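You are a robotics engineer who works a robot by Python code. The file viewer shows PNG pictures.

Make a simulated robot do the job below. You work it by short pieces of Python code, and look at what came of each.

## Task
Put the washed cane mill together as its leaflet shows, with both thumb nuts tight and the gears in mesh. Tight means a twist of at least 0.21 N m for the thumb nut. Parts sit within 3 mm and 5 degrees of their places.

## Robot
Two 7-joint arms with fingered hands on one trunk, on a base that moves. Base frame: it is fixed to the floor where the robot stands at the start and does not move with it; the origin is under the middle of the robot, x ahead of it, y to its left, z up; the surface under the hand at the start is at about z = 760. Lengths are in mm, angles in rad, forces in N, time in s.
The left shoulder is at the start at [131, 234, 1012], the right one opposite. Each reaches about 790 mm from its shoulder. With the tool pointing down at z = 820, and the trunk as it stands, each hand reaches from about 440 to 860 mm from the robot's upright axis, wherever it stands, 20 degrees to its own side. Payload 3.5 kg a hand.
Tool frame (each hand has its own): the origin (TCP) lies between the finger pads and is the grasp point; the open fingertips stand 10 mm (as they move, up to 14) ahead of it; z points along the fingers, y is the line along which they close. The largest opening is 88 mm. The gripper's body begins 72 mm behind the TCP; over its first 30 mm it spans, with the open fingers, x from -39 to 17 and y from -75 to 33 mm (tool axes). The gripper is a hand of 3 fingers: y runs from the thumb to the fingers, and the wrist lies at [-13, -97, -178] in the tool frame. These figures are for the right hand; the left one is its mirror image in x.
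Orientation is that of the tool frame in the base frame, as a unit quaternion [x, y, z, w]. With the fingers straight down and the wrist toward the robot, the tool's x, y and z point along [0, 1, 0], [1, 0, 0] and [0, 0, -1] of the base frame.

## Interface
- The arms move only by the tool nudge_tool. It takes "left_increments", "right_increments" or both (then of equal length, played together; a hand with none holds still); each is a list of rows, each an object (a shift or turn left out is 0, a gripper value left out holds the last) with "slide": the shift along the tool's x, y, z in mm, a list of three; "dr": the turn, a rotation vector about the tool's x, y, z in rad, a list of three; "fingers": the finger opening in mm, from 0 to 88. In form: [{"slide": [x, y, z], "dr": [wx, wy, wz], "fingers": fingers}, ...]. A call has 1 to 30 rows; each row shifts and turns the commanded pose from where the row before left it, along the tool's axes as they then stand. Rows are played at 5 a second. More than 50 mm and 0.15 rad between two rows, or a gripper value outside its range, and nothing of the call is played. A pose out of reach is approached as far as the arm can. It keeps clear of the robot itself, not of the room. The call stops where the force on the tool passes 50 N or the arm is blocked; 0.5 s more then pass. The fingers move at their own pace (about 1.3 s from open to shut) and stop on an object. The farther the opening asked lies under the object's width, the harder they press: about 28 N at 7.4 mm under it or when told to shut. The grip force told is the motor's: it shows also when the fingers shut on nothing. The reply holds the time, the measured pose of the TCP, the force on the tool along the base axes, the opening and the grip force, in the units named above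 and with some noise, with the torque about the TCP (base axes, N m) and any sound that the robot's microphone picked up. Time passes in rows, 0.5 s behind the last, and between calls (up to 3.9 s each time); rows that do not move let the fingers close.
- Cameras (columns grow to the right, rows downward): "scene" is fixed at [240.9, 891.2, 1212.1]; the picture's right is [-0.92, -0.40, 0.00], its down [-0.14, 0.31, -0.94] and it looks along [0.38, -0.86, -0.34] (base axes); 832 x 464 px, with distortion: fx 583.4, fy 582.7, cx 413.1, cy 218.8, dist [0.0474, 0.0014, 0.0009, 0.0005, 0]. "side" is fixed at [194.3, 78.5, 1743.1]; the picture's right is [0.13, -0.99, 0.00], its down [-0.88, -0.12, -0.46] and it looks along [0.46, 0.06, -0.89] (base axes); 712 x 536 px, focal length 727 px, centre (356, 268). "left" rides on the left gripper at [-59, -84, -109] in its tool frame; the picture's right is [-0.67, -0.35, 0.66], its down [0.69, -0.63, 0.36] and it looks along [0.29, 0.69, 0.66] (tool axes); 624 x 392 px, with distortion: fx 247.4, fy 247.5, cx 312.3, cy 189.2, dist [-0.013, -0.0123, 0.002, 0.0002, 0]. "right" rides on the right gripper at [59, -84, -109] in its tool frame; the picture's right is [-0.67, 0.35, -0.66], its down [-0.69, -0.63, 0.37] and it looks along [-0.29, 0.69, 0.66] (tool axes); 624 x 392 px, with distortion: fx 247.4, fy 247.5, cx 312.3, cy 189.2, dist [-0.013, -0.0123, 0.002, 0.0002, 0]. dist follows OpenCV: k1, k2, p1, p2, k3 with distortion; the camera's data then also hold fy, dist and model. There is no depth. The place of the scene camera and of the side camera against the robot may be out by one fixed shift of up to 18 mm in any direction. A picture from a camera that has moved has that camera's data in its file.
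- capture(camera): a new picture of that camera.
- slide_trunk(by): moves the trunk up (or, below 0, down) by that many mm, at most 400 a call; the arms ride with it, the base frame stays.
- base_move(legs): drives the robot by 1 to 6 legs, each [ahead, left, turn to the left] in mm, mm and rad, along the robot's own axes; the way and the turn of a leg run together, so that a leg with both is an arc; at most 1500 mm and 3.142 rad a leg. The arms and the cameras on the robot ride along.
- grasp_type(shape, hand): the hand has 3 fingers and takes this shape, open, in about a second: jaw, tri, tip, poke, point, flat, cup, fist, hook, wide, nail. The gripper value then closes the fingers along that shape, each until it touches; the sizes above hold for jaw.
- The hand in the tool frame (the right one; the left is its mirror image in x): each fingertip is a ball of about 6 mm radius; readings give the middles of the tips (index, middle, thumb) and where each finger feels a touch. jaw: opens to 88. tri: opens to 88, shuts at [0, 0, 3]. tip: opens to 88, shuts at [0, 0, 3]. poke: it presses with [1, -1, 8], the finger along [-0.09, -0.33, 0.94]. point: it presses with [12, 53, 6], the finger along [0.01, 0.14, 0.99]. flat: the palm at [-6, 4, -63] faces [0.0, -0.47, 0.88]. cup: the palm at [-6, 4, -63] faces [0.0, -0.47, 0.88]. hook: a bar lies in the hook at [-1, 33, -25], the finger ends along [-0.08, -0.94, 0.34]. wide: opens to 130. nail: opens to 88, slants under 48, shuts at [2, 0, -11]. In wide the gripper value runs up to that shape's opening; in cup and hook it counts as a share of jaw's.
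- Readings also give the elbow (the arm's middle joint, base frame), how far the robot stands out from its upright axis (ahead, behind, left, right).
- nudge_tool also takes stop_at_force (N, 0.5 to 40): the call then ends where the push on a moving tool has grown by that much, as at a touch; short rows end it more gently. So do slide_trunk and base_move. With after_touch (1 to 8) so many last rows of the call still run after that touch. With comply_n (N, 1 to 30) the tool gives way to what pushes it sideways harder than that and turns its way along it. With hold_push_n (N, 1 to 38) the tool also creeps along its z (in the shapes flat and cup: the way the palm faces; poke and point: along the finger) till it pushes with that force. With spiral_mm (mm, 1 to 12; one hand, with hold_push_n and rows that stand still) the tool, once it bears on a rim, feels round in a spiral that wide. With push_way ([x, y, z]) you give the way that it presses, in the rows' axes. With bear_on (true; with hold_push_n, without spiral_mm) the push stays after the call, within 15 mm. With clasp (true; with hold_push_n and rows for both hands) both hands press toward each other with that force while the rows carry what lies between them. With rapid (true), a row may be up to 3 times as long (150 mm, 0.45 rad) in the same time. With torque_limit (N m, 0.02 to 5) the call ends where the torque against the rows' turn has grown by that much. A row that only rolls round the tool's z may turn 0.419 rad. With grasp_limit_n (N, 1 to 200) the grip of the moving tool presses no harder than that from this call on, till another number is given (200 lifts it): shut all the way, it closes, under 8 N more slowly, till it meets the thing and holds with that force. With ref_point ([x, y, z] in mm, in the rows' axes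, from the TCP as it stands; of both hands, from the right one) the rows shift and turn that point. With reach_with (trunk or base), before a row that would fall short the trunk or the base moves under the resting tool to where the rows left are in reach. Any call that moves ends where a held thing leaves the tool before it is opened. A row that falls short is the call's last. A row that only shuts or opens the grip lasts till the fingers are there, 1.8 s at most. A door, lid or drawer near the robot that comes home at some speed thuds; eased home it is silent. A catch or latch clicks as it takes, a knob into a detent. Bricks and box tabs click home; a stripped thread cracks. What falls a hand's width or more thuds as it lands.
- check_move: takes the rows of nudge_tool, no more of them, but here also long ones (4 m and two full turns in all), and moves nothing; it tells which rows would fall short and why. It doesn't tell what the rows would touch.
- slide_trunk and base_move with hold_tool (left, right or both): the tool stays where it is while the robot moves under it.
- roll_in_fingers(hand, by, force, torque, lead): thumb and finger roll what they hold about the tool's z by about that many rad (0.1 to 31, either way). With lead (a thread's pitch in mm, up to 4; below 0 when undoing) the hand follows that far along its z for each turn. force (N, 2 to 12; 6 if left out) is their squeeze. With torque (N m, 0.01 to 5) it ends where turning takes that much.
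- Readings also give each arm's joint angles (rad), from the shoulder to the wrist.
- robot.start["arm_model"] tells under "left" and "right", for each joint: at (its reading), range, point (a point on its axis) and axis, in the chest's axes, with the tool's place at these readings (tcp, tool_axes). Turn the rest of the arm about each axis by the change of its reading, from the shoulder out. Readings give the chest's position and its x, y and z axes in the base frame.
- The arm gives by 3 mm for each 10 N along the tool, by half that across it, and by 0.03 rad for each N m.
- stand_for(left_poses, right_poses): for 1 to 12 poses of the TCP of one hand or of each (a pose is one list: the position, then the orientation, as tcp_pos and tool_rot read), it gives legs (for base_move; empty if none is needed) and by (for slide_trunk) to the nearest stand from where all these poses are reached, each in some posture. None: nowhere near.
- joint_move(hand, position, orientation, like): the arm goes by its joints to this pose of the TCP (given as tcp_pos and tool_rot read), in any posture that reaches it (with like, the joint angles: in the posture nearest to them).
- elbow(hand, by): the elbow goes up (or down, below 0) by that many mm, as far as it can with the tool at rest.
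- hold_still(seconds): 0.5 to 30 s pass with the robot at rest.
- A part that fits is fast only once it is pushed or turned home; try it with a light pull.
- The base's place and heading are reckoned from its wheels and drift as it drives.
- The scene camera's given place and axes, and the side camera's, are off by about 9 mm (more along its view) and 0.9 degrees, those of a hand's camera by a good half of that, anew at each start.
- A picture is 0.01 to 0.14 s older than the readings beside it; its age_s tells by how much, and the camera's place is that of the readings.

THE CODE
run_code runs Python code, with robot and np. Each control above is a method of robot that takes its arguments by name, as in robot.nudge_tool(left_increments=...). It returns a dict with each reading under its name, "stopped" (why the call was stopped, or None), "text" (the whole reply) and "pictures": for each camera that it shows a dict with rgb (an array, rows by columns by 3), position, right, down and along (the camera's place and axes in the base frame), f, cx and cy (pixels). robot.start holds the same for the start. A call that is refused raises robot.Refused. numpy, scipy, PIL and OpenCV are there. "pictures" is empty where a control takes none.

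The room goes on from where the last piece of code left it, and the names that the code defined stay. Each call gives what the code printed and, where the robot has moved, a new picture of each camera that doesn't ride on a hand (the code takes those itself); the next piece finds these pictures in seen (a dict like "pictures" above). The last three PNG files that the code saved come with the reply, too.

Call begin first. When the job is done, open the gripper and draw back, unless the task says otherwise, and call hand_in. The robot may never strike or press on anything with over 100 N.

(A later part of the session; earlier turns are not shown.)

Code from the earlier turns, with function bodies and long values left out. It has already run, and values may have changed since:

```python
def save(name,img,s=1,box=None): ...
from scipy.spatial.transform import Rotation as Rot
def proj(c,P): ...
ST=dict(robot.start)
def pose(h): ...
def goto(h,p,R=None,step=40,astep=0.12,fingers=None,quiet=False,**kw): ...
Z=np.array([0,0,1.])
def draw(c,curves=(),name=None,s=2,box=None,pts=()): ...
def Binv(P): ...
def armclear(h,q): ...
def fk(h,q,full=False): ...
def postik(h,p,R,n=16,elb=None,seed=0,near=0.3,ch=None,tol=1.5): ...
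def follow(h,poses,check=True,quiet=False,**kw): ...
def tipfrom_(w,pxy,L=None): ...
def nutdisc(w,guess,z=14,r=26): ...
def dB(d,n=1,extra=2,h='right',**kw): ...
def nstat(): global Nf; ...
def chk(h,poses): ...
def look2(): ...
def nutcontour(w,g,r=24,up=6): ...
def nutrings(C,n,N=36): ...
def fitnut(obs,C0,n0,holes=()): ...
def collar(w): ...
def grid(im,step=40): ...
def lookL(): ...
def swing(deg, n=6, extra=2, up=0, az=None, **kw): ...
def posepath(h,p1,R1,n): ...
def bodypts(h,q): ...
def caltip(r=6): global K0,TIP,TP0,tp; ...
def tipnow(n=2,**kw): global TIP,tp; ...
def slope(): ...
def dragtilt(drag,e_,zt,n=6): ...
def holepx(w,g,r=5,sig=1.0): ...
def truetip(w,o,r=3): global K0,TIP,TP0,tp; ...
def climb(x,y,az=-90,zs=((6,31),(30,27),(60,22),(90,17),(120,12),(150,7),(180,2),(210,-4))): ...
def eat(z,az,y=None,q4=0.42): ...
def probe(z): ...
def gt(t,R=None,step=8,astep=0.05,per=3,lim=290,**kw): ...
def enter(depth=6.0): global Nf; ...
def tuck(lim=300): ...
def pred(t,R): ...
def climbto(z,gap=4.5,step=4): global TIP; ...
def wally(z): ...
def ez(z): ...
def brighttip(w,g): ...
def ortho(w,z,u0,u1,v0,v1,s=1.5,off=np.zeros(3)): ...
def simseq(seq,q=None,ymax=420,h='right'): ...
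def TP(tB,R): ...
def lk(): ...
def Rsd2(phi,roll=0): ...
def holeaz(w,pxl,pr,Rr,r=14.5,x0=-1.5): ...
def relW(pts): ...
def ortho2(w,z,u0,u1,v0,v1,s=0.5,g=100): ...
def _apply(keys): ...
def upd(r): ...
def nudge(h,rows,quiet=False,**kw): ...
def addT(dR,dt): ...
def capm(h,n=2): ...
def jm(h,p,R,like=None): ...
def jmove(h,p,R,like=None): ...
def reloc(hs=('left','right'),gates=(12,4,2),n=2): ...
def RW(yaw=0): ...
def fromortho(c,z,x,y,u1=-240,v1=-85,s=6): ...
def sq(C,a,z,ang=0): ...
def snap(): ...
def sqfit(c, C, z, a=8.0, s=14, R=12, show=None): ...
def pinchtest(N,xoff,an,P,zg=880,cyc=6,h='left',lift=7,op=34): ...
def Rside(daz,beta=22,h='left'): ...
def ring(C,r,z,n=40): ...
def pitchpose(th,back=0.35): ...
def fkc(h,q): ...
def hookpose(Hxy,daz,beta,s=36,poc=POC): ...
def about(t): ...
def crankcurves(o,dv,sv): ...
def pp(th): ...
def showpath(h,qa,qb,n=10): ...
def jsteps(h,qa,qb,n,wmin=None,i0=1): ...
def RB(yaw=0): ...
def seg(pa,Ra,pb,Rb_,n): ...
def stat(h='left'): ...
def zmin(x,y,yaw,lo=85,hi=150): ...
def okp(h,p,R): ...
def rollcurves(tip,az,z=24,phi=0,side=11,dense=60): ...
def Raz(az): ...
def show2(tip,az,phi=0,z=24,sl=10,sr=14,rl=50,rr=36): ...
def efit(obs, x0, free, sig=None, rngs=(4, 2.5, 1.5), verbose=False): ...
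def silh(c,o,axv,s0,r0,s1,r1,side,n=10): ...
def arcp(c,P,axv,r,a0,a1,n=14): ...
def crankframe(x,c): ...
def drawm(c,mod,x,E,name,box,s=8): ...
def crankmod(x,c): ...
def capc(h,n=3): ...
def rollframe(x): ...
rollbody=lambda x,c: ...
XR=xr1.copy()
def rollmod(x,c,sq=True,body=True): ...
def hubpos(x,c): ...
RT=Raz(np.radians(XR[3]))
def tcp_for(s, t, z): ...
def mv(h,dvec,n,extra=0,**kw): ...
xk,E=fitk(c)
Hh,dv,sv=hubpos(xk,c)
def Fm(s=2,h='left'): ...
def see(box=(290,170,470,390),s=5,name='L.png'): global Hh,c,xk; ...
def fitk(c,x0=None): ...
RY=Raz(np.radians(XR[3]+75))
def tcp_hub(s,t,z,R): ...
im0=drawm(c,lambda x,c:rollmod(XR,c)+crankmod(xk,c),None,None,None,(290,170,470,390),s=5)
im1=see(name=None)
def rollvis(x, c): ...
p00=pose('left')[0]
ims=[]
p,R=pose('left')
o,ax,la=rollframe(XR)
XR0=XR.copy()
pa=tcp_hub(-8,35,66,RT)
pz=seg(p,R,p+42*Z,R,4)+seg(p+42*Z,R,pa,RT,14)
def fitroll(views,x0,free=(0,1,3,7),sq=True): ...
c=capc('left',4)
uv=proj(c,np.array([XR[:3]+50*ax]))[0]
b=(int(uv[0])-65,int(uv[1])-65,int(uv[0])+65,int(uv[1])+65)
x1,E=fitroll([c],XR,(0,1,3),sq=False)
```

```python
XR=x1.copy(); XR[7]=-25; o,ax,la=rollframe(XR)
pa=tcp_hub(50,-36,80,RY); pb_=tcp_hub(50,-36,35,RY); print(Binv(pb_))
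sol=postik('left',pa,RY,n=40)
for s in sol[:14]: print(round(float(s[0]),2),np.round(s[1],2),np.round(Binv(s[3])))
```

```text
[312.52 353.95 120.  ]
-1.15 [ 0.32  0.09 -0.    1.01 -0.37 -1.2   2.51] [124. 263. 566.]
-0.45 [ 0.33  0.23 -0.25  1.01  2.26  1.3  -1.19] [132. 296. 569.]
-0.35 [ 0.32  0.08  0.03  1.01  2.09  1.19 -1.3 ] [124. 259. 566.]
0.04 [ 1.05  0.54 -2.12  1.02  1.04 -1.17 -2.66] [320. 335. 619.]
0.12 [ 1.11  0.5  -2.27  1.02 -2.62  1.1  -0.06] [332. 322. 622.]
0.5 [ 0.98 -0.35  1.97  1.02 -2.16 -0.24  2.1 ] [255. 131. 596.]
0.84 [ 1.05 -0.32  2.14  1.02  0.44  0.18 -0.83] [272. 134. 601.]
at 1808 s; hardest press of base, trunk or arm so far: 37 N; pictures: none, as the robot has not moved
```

```python
mv('left',16*Z,2)
qc=np.array(ST['left_joint angles']); qT=sol[0][1]
for s in np.linspace(0,1,6):
    p,R=fk('left',qc+(qT-qc)*s); print(np.round(Binv(p)),np.round(R[2],2))
ii=jsteps('left',qc,qT,5,wmin=58)
if ii is None:
    p,R=pose('left'); follow('left',seg(p,R,pa,RY,1)+seg(pa,RY,pb_,RY,5),quiet=True,stop_at_force=2); stat(); see()
```

```text
[251. 394. 173.] [-0.  0. -1.]
[304. 394. 178.] [-0.04  0.12 -0.99]
[334. 397. 182.] [-0.07  0.17 -0.98]
[342. 396. 182.] [-0.09  0.15 -0.98]
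[333. 383. 175.] [-0.07  0.09 -0.99]
[313. 354. 166.] [-0. -0. -1.]
1 [-300.   66.  178.] [ 0.14  0.53 -0.54  1.09 -1.01 -0.68  2.59] dq 0.05 65.8 [[0.0, 36.9, 2.4], None, [-0.6, -32.0, 2.9]]
2 [-277.   45.  184.] [ 0.18  0.41 -0.39  1.08 -0.86 -0.8   2.55] dq 0.06 65.8 [[0.2, 35.5, 2.1], None, [-0.1, -32.7, 2.9]]
3 [-274.   38.  183.] [ 0.22  0.3  -0.24  1.07 -0.71 -0.93  2.52] dq 0.06 65.8 [[-0.2, 36.1, 3.0], None, [-0.5, -32.0, 3.1]]
4 [-288.   38.  176.] [ 0.26  0.18 -0.09  1.05 -0.57 -1.05  2.5 ] dq 0.05 65.8 [[-0.1, 35.7, 2.2], None, [-0.5, -32.5, 2.9]]
5 [-323.   36.  167.] [ 0.3   0.06  0.05  1.04 -0.41 -1.19  2.46] dq 0.05 65.8 [[-0.4, 36.3, 2.9], None, [-0.5, -31.9, 2.5]]
left B [313.7 353.5 117.8] q [ 0.53  0.1  -0.01  0.51 -0.57 -0.96  2.71] elb [193. 258. 567.] clr (np.float64(57.37804833425771), 'roller') w 63.5 
crank [ -3.1 -34.9   5.5  -1.6  -0.6  -3.2] hub s,t,z [ 58.2 -35.2  33.1] lean 0.6 pitch -1.5 yaw 75.4
at 1815 s; hardest press of base, trunk or arm so far: 37 N; pictures: scene, side, L.png
```

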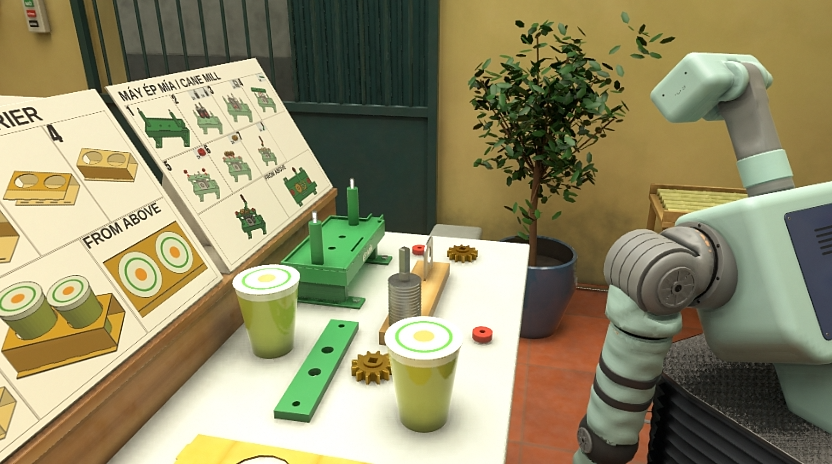

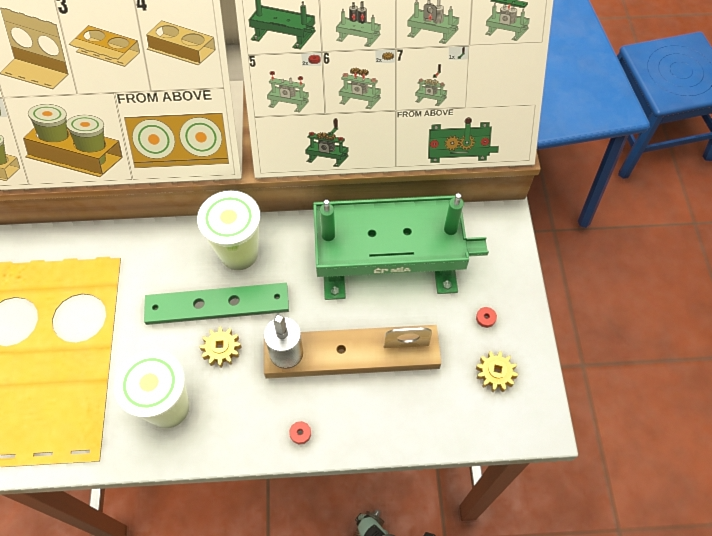

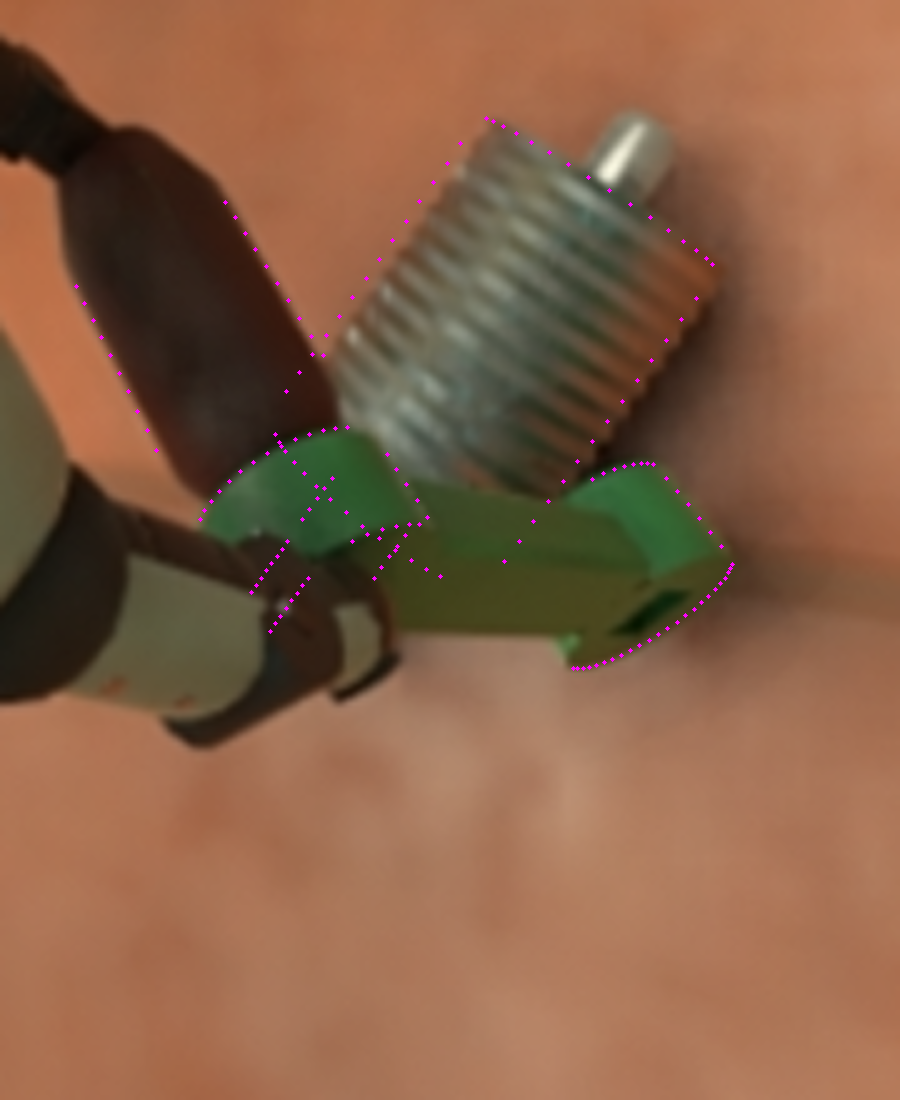

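```python
p00=pose('left')[0]
mv('left',5*la,3,extra=1); print(Fm(1)); ims=[]; fmax=0
for i in range(8):
    mv('left',1.6*la,3,extra=1); F=Fm(1); print(i,round((pose('left')[0]-p00)@la,1),F,ST['stopped'])
    cc=capm('left',2); ims.append(cc['rgb'][170:310,330:450])
    if fmax>0.9 and -F[1]<0.5: break
    fmax=max(fmax,-F[1])
    if abs(F[1])>4.5 or ST['stopped']: break
while len(ims)<8: ims.append(ims[0]*0)
save('L.png',np.vstack([np.hstack(ims[:4]),np.hstack(ims[4:])]),s=3)
```

```text
[ 0.04  0.07 -1.99]
0 6.6 [-0.12  0.09 -1.84] None
1 7.2 [-0.06 -0.95 -2.09] None
2 8.9 [-0.14 -1.78 -1.19] None
3 11.1 [-0.09 -0.09 -1.94] None
at 1825 s; hardest press of base, trunk or arm so far: 37 N; pictures: scene, side, L.png
```

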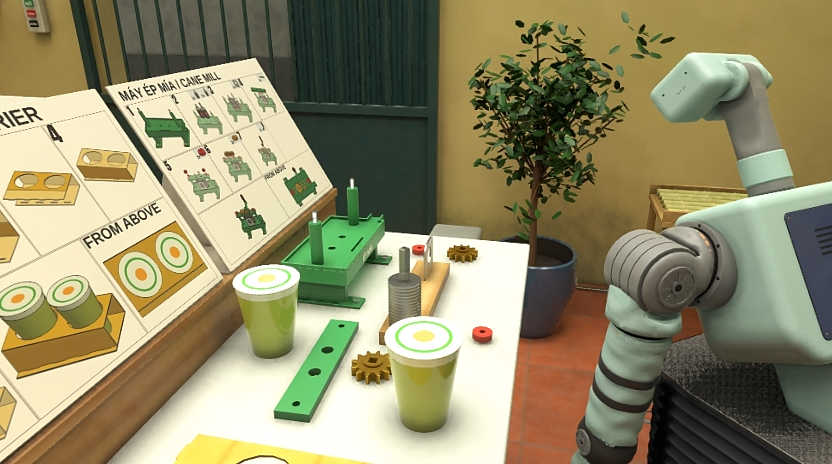

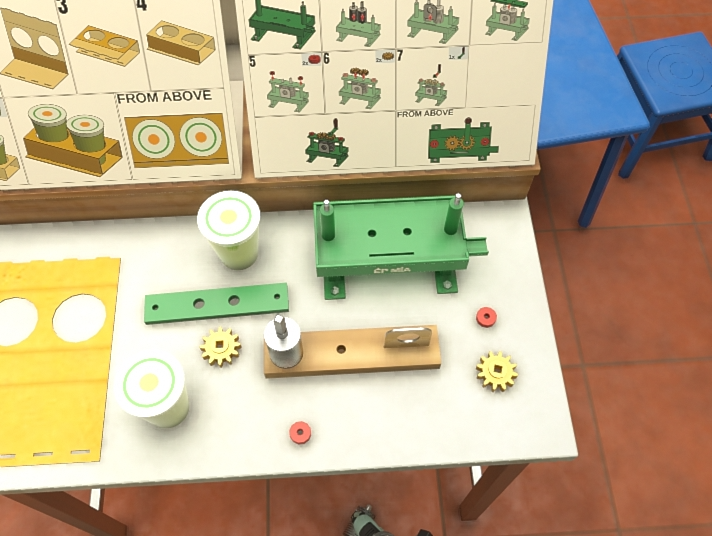

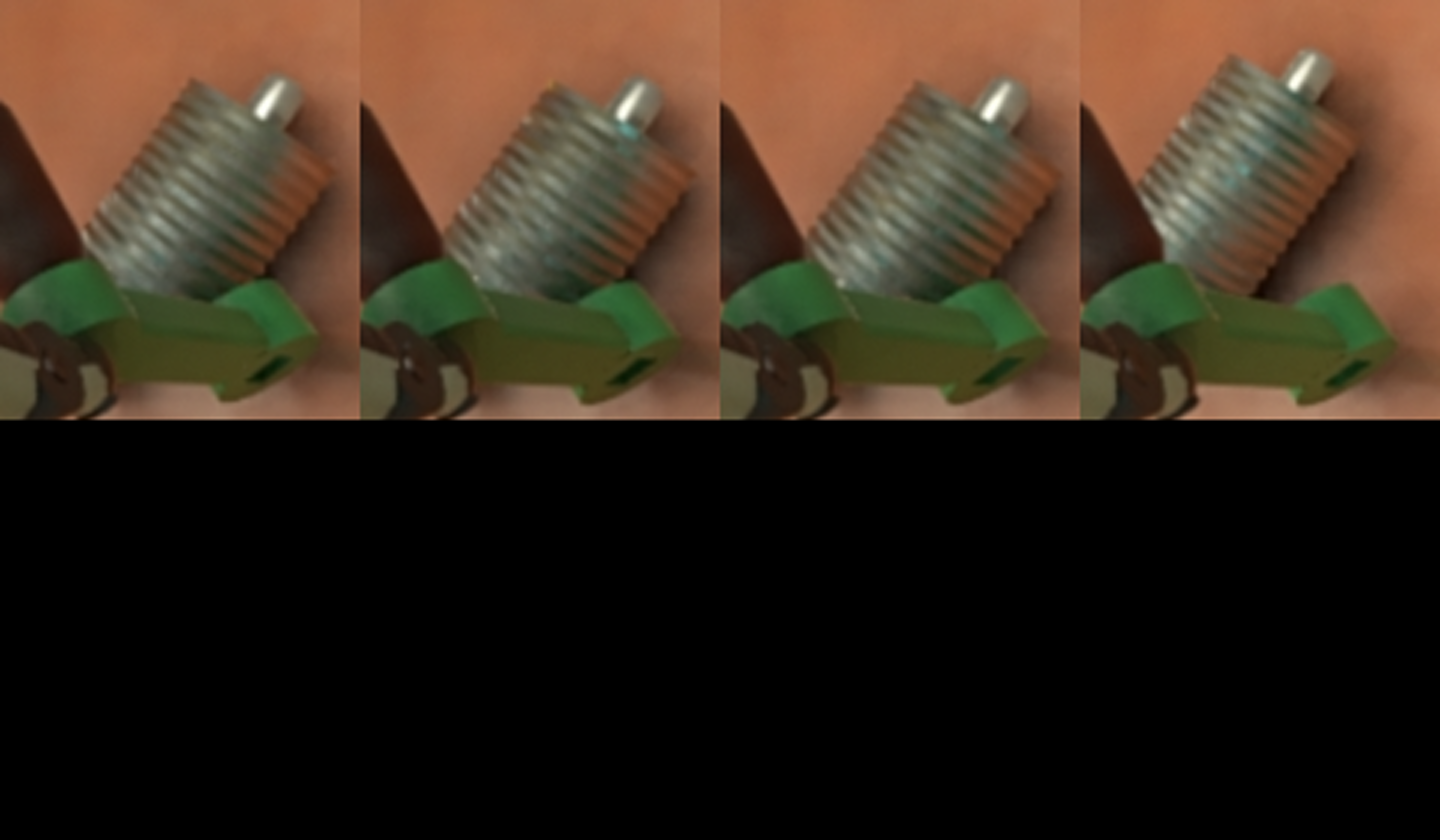

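```python
mv('left',48*Z,5); stat()
XR0=XR.copy(); XR[:3]+=22.5*la; o,ax,la=rollframe(XR)
pa=tcp_hub(-8,25,75,RT); print(Binv(pa))
sol=postik('left',pa,RT,n=40)
for s in sol[:8]: print(round(float(s[0]),2),np.round(s[1],2),np.round(Binv(s[3])))
qc=np.array(ST['left_joint angles'])
qT=min([s[1] for s in sol],key=lambda q:np.abs(q-np.array([0.13,0.25,0.1,0.9,-0.06,0.1,0.4])).sum()); print(qT)
for s in np.linspace(0,1,7):
    q=qc+(qT-qc)*s; p,R=fk('left',q); print(np.round(Binv(p)),np.round(R[2],2),armclear('left',q))
```

```text
left B [309.2 364.  166.5] q [ 0.29  0.07  0.07  1.05 -0.42 -1.16  2.44] elb [114. 260. 570.] clr (np.float64(92.94280788238407), 'legFR') w 64.6 
[250.3  401.92 160.  ]
-1.13 [ 0.06  0.2   0.19  0.95 -0.49  0.16  0.76] [ 48. 309. 594.]
-1.11 [ 0.07  0.16  0.29  0.95 -0.86  0.2   1.01] [ 50. 298. 591.]
-1.07 [ 0.09  0.09  0.43  0.95 -1.2   0.26  1.2 ] [ 53. 282. 587.]
-1.06 [0.05 0.25 0.09 0.95 0.02 0.15 0.36] [ 48. 321. 597.]
-0.91 [ 0.05  0.34 -0.08  0.95  0.72  0.19 -0.21] [ 51. 341. 603.]
-0.75 [ 0.09  0.5  -0.42  0.95  1.32  0.37 -0.58] [ 67. 376. 612.]
-0.63 [ 0.09  0.08  0.45  0.95  2.04 -0.27 -1.79] [ 54. 280. 587.]
-0.62 [ 0.24  0.69 -0.96  0.96  1.69  0.67 -0.62] [113. 413. 621.]
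[0.05 0.25 0.09 0.95 0.02 0.15 0.36]
[309. 363. 170.] [-0.01 -0.   -1.  ] (np.float64(92.94280788238407), 'legFR')
[292. 354. 152.] [ 0.05 -0.15 -0.99] (np.float64(81.1763560751557), 'roller')
[278. 350. 141.] [ 0.03 -0.25 -0.97] (np.float64(66.91312528337403), 'roller')
[267. 352. 138.] [-0.02 -0.28 -0.96] (np.float64(62.02761178414755), 'roller')
[260. 360. 140.] [-0.06 -0.24 -0.97] (np.float64(62.077378728006124), 'roller')
[254. 377. 147.] [-0.07 -0.13 -0.99] (np.float64(62.02761178414755), 'roller')
[250. 402. 160.] [ 0.  0. -1.] (np.float64(62.105111496382364), 'roller')
at 1827 s; hardest press of base, trunk or arm so far: 37 N; pictures: scene, side
```

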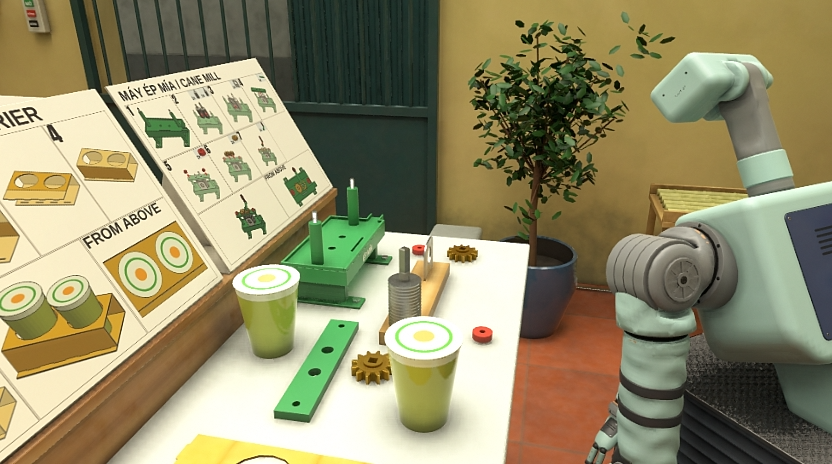

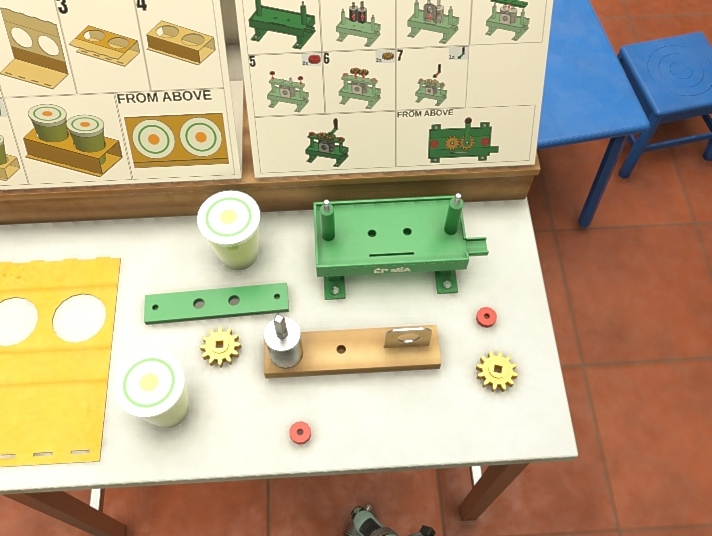

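```python
def jline(h,p1,R1,qT,n,wmin=None,quiet=True):
    qc=np.array(ST[h+'_joint angles']); p,R=pose(h)
    for i,(pp_,RR) in enumerate(seg(p,R,p1,R1,n)):
        q=qc+(np.array(qT)-qc)*(i+1)/n
        try: jm(h,pp_,RR,like=q)
        except robot.Refused as e: print('refused',i,e); return False
        if not quiet: stat(h)
        if ST['stopped'] or (wmin and ST[h+'_grip_width']<wmin): print('STOP',ST['stopped']); return False
    return True
pa[2]=170
jline('left',pa,RT,qT,7,wmin=58,quiet=False)
c=capc('left',4); uv=proj(c,np.array([XR[:3]+50*ax]))[0]; b=(int(uv[0])-65,int(uv[1])-65,int(uv[0])+65,int(uv[1])+65)
x1,E=fitroll([c],XR,(0,1,3),sq=False); print(x1,(x1[:3]-XR0[:3])@la,(x1[:3]-XR0[:3])@ax)
drawm(c,rollbody,x1,E[0],'L.png',b,s=8);
```

```text
left B [301.5 369.4 167.9] q [ 0.22  0.11  0.01  1.1  -0.48 -1.05  2.33] elb [ 93. 272. 573.] clr (np.float64(106.94041119756997), 'roller') w 64.6 
left B [291.2 375.4 167. ] q [ 0.16  0.16 -0.05  1.12 -0.55 -0.92  2.24] elb [ 78. 286. 578.] clr (np.float64(106.09589275920614), 'roller') w 64.6 
left B [284.6 380.  168.1] q [ 0.1   0.21 -0.09  1.14 -0.65 -0.77  2.16] elb [ 61. 300. 587.] clr (np.float64(106.6983298357597), 'roller') w 64.6 
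left B [275.  385.8 169.1] q [ 0.06  0.14  0.07  1.15 -0.85 -0.51  1.9 ] elb [ 50. 284. 588.] clr (np.float64(107.23679645380666), 'roller') w 64.6 
left B [267.9 391.5 170.3] q [ 0.07 -0.02  0.42  1.13 -0.65 -0.11  1.05] elb [ 49. 247. 588.] clr (np.float64(106.61436098661082), 'roller') w 64.6 
left B [257.6 396.6 169.9] q [ 0.02  0.1   0.28  1.1  -0.5  -0.01  0.88] elb [ 37. 281. 593.] clr (np.float64(109.2328367630934), 'roller') w 64.6 
left B [250.7 402.4 170.5] q [-0.    0.24  0.11  1.06 -0.18  0.09  0.57] elb [ 30. 317. 602.] clr (np.float64(110.29689900198578), 'roller') w 64.6 
n 58 med 0.1
[377.49 136.78  24.3  -23.03  23.65  68.27  35.17 -25.    11.37] 21.550639782044573 1.0113457018122038
at 1833 s; hardest press of base, trunk or arm so far: 37 N; pictures: scene, side, L.png
```

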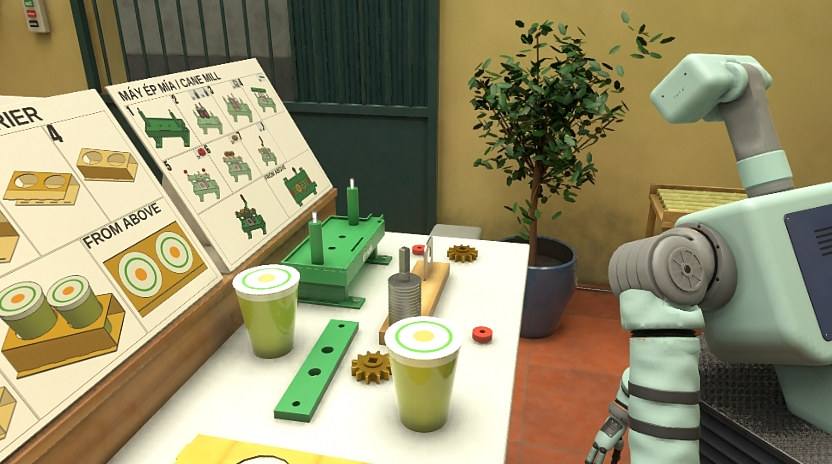

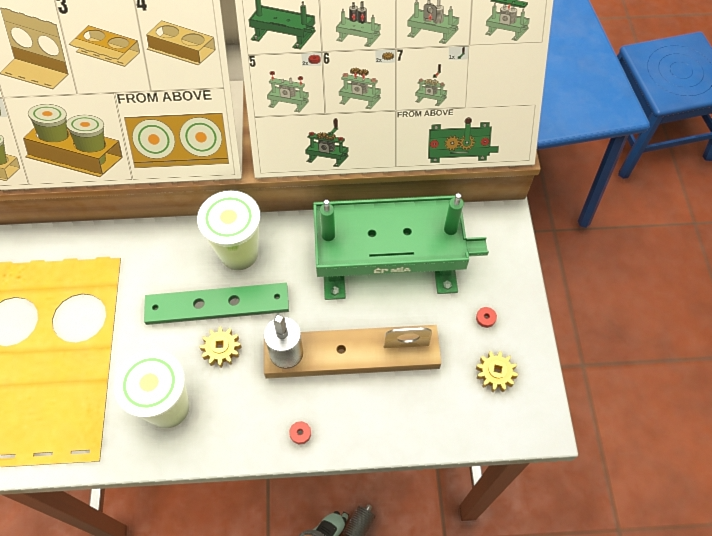

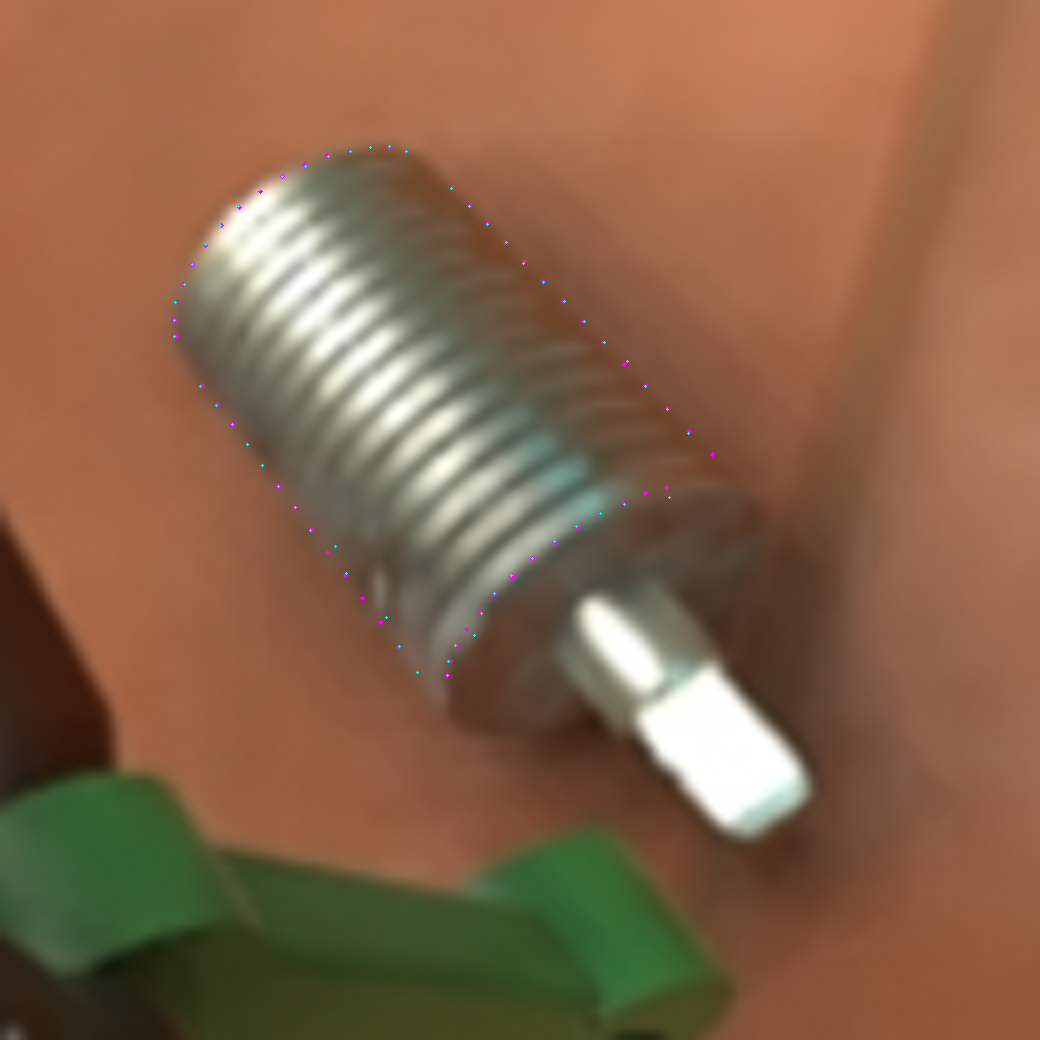

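```python
XR=x1.copy(); XR[7]=10; o,ax,la=rollframe(XR); RT=Raz(np.radians(XR[3])); va=c
p,R=pose('left'); goto('left',tcp_hub(-25,40,50,RT),RT,quiet=True); stat(); vb=capc('left',4)
x2,E=fitroll([va,vb],XR,(0,1,3,7)); print(x2,Binv(x2[:3]))
ims=[]
for cc,e in zip((va,vb),E):
    uv=proj(cc,np.array([o+15*ax]))[0]; ims.append(drawm(cc,rollmod,x2,e,None,(int(uv[0])-28,int(uv[1])-28,int(uv[0])+28,int(uv[1])+28),s=15))
save('L.png',np.hstack(ims))
XR=x2.copy(); o,ax,la=rollframe(XR)
def threadpose(s,t,z,tilt,lean):
    R=Rot.from_rotvec(ax*np.radians(tilt)).as_matrix()@RT
    dv=-np.cos(np.radians(lean))*Z+np.sin(np.radians(lean))*la
    return np.r_[o[:2],0]+(s+19)*ax+t*la+z*Z-85.5*dv+3*R[:,0], R
p_,R_=threadpose(0,0,24,12,10); print(R_[:,2]@la,Binv(p_))
for s in (-10,18):
    print(s,[okp('left',*threadpose(s,0,z,12,10)) for z in (22,19,16)])
```

```text
left B [231.5 409.2 136.2] q [ 0.13  0.23  0.17  0.72 -0.25  0.33  0.45] elb [ 72. 316. 588.] clr (np.float64(81.62503553554228), 'roller') w 64.6 
n 162 med 0.54
[377.32 137.81  24.3  -23.18  23.65  68.27  35.17   8.14  11.37] [248.91 374.36  24.3 ]
0.20791169081775931 [270.67 368.98 108.82]
-10 [True, True, True]
18 [True, True, False]
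at 1834 s; hardest press of base, trunk or arm so far: 37 N; pictures: scene, side, L.png
```

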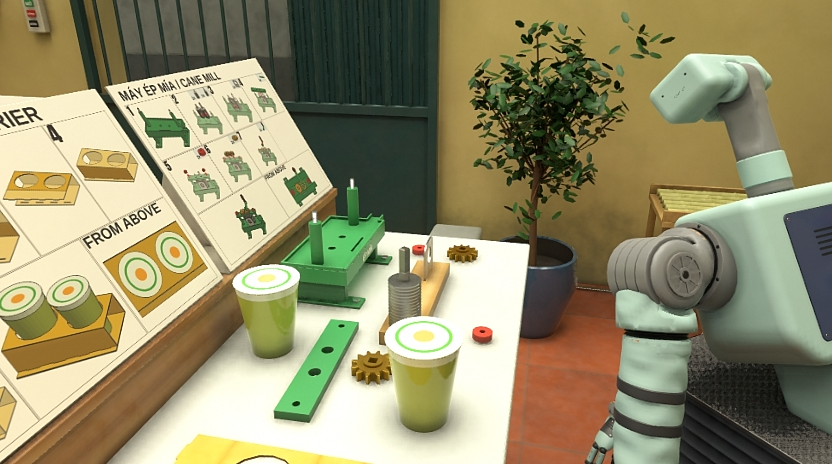

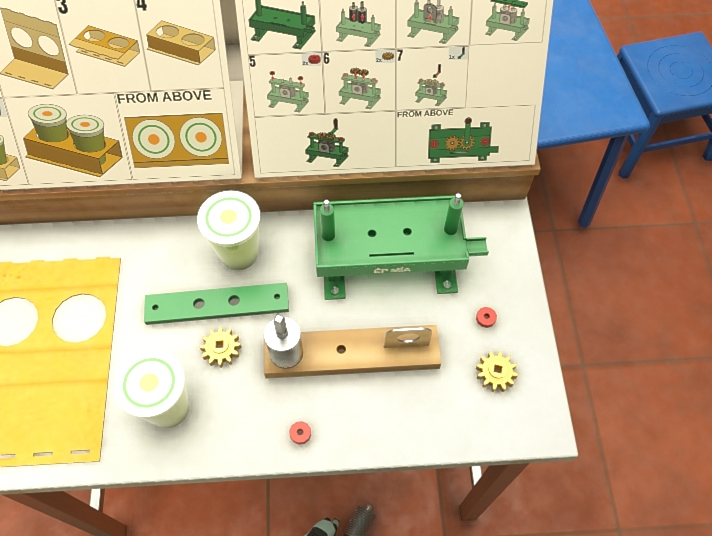

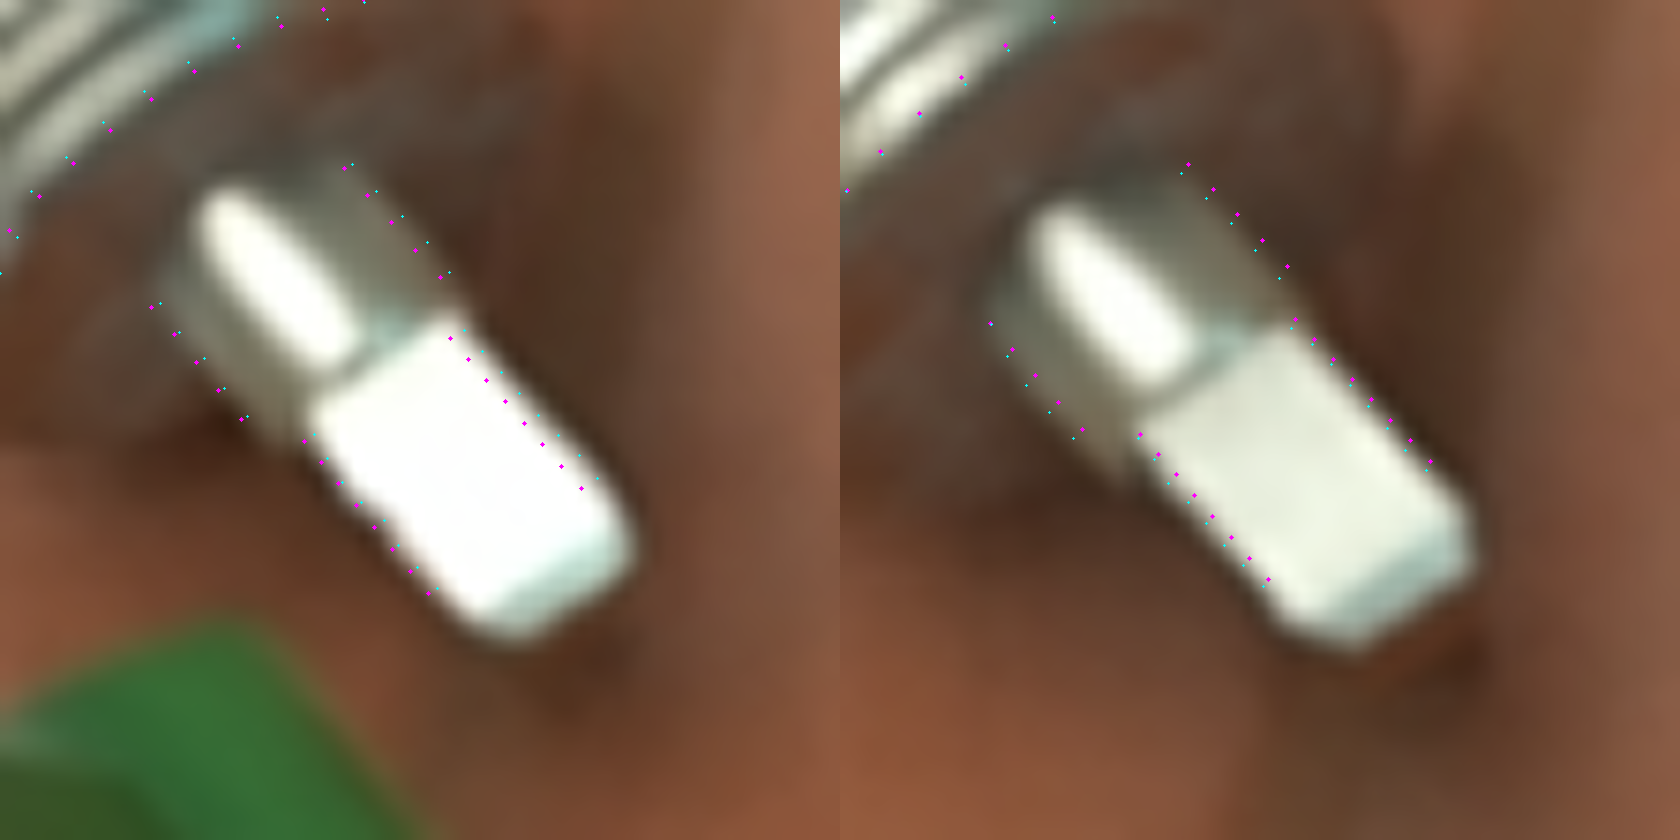

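```python
XR[7]=9
nudge('left',[{'fingers':0},{},{}],quiet=True,grasp_limit_n=19)
pa,Ra=threadpose(-14,0,42,12,9); pb_,Rb_=threadpose(-11,0,24.5,12,9)
p,R=pose('left'); follow('left',seg(p,R,pa,Ra,6)+seg(pa,Ra,pb_,Rb_,5),quiet=True,stop_at_force=2.5); nudge('left',[{}]*3,quiet=True); stat()
def rollfar(x,c):  # roller features that the hub does not hide
    o,ax,la=rollframe(x); im=c['rgb'].astype(float); rb,Lb,sj,ph,sd=x[4],x[5],x[6],np.radians(x[7]),x[8]
    L=[(silh(c,o,ax,sj+6,rb,sj+Lb-6,rb,1,14),im,10),(arcp(c,o+(sj+Lb)*ax,ax,rb-0.5,-10,70,10),im,15),(arcp(c,o+sj*ax,ax,rb-1.5,-30,45,10),im,15),
       (silh(c,o,ax,23.5,8,sj-2,8,1,5),im,12),(silh(c,o,ax,23.5,8,sj-2,8,-1,5),im,12)]
    return L
def see2(mod=None,name='L.png',box=(300,190,450,330),s=8,upd_=False):
    global c,xk,Hh,xrr
    mod=mod or rollmod
    c=capc('left',4); xk,E=fitk(c); Hh,dv,sv=hubpos(xk,c)
    xrr,Er=efit([(c,mod)],XR,[0,1,3],sig=[3,3,3,1,1,2,2,15,0.5],rngs=(2.5,1.5)); o,ax,la=rollframe(xrr)
    print('crank',np.round(xk[:6],1),'| hub s,t,z',np.round([(Hh-o)@ax,(Hh-o)@la,Hh[2]],1),'lean %.1f pitch %.1f yaw %.1f'%(np.degrees(np.arcsin(dv@la)),np.degrees(np.arcsin(-sv[2])),np.degrees(np.arcsin(sv@la))),'| roller moved',np.round([(xrr[:3]-XR[:3])@ax,(xrr[:3]-XR[:3])@la,xrr[3]-XR[3]],1))
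    return drawm(c,lambda x,c:mod(xrr,c)+crankmod(xk,c),None,None,name,box,s=s)
see2()
cr=capc('right',5); uv=proj(cr,np.array([o]))[0]; o_,dv,sv,av=crankframe(xk,c)
draw(cr,rollcurves(xrr[:3],np.radians(xrr[3]),24.3,np.radians(9))+crankcurves(o_,dv,sv),'R.png',s=12,box=(int(uv[0])-40,int(uv[1])-45,int(uv[0])+50,int(uv[1])+45))
```

```text
left B [258.1 367.6 108.2] q [ 0.35  0.    0.65  0.53 -0.25  0.39 -0.2 ] elb [127. 254. 564.] clr (np.float64(47.564092901682486), 'roller') w 63.1 
crank [ -2.4 -35.3   5.5  -1.7  -0.4  -3.6] | hub s,t,z [-10.6   0.5  25.6] lean 8.3 pitch -1.9 yaw 0.5 | roller moved [ 2.9 -0.3 -0. ]
at 1839 s; hardest press of base, trunk or arm so far: 37 N; pictures: scene, side, L.png, R.png
```

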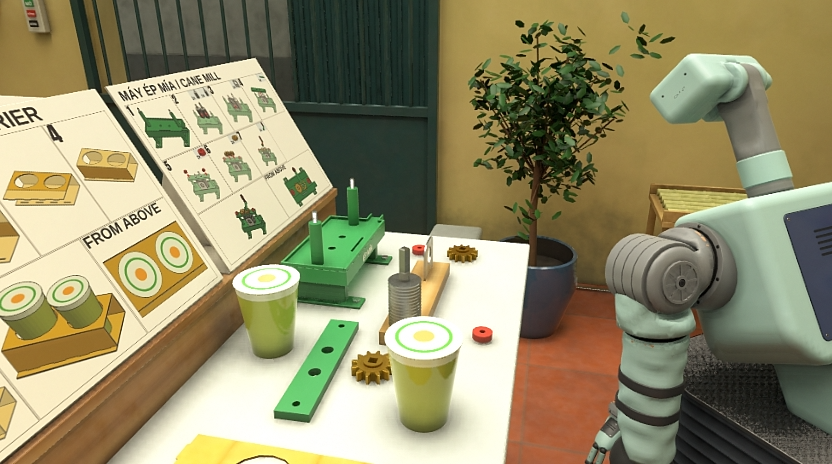

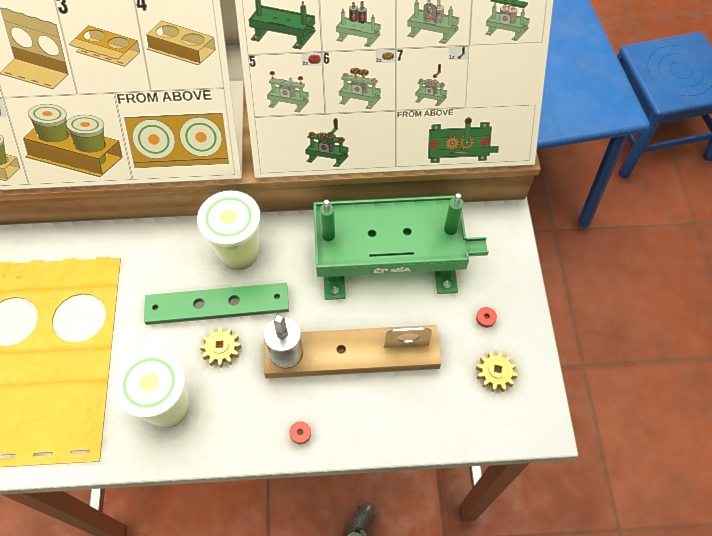

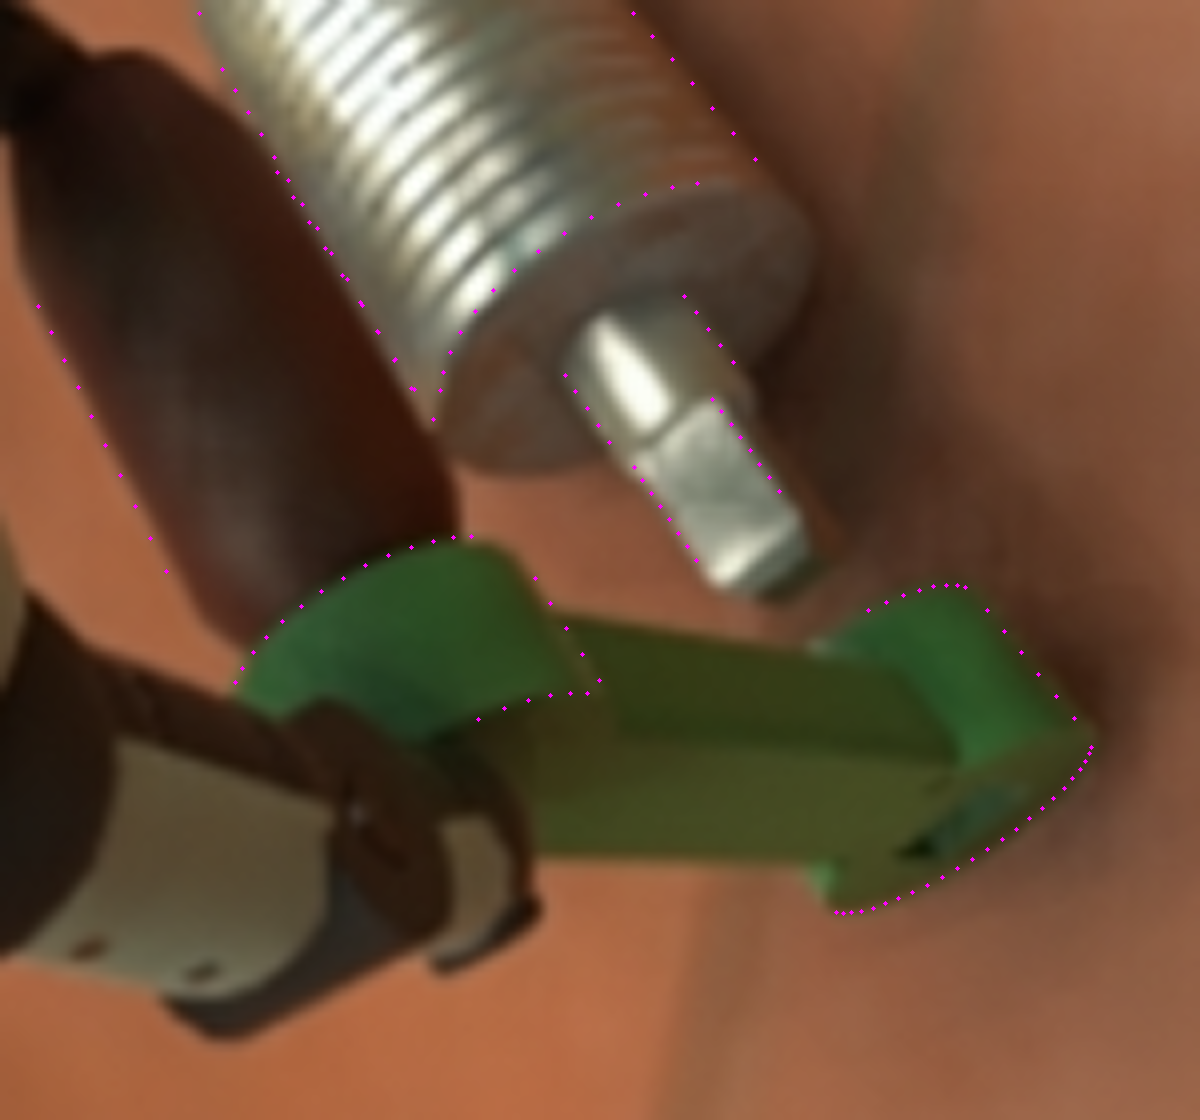

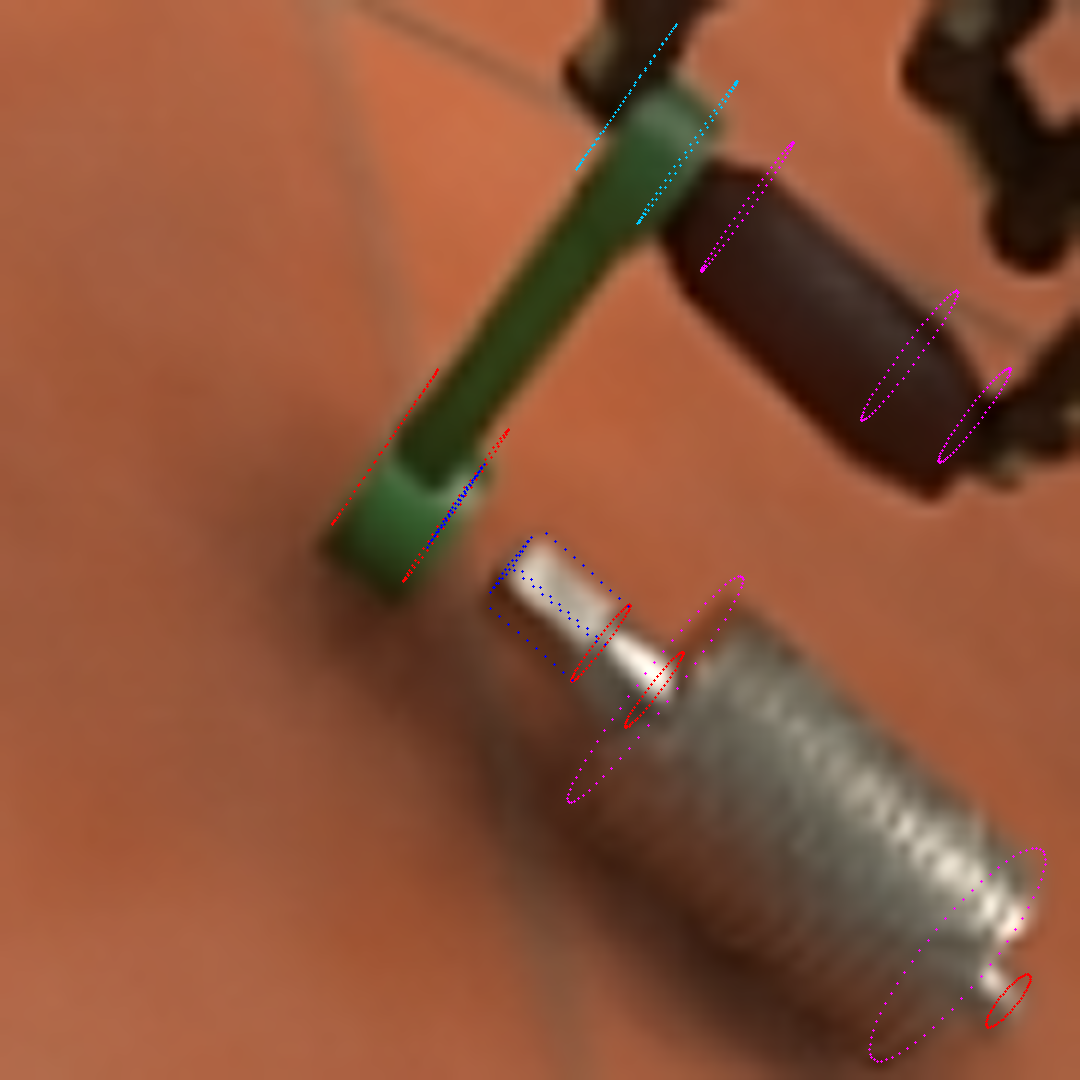

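```python
import time, inspect
print(Fm(1.5)); stat('left'); print(ST['left_touch'], ST['left_finger_force'])
see2(rollfar)
cr=capc('right',3); save(cr['rgb'],'R.png') if False else None
from PIL import Image
im=Image.fromarray(cr['rgb'].astype(np.uint8)); im.resize((1248,784),Image.BICUBIC).save('R.png')
im=Image.fromarray(c['rgb'].astype(np.uint8)); im.resize((1248,784),Image.BICUBIC).save('L0.png')
```

```text
[-0.28 -0.08 -2.1 ]
left B [258.  367.5 108.2] q [ 0.35  0.    0.65  0.53 -0.25  0.39 -0.2 ] elb [127. 254. 564.] clr (np.float64(47.9697250901437), 'roller') w 63.1 
[[0.8, 36.4, 2.2], None, [-0.2, -32.6, 2.7]] 19.1
crank [ -2.4 -35.3   5.5  -1.7  -0.4  -3.6] | hub s,t,z [-10.6  -0.1  25.6] lean 8.4 pitch -1.9 yaw 1.1 | roller moved [ 2.9  0.3 -0.7]
at 1841 s; hardest press of base, trunk or arm so far: 37 N; pictures: scene, side, L.png, R.png, L0.png
```

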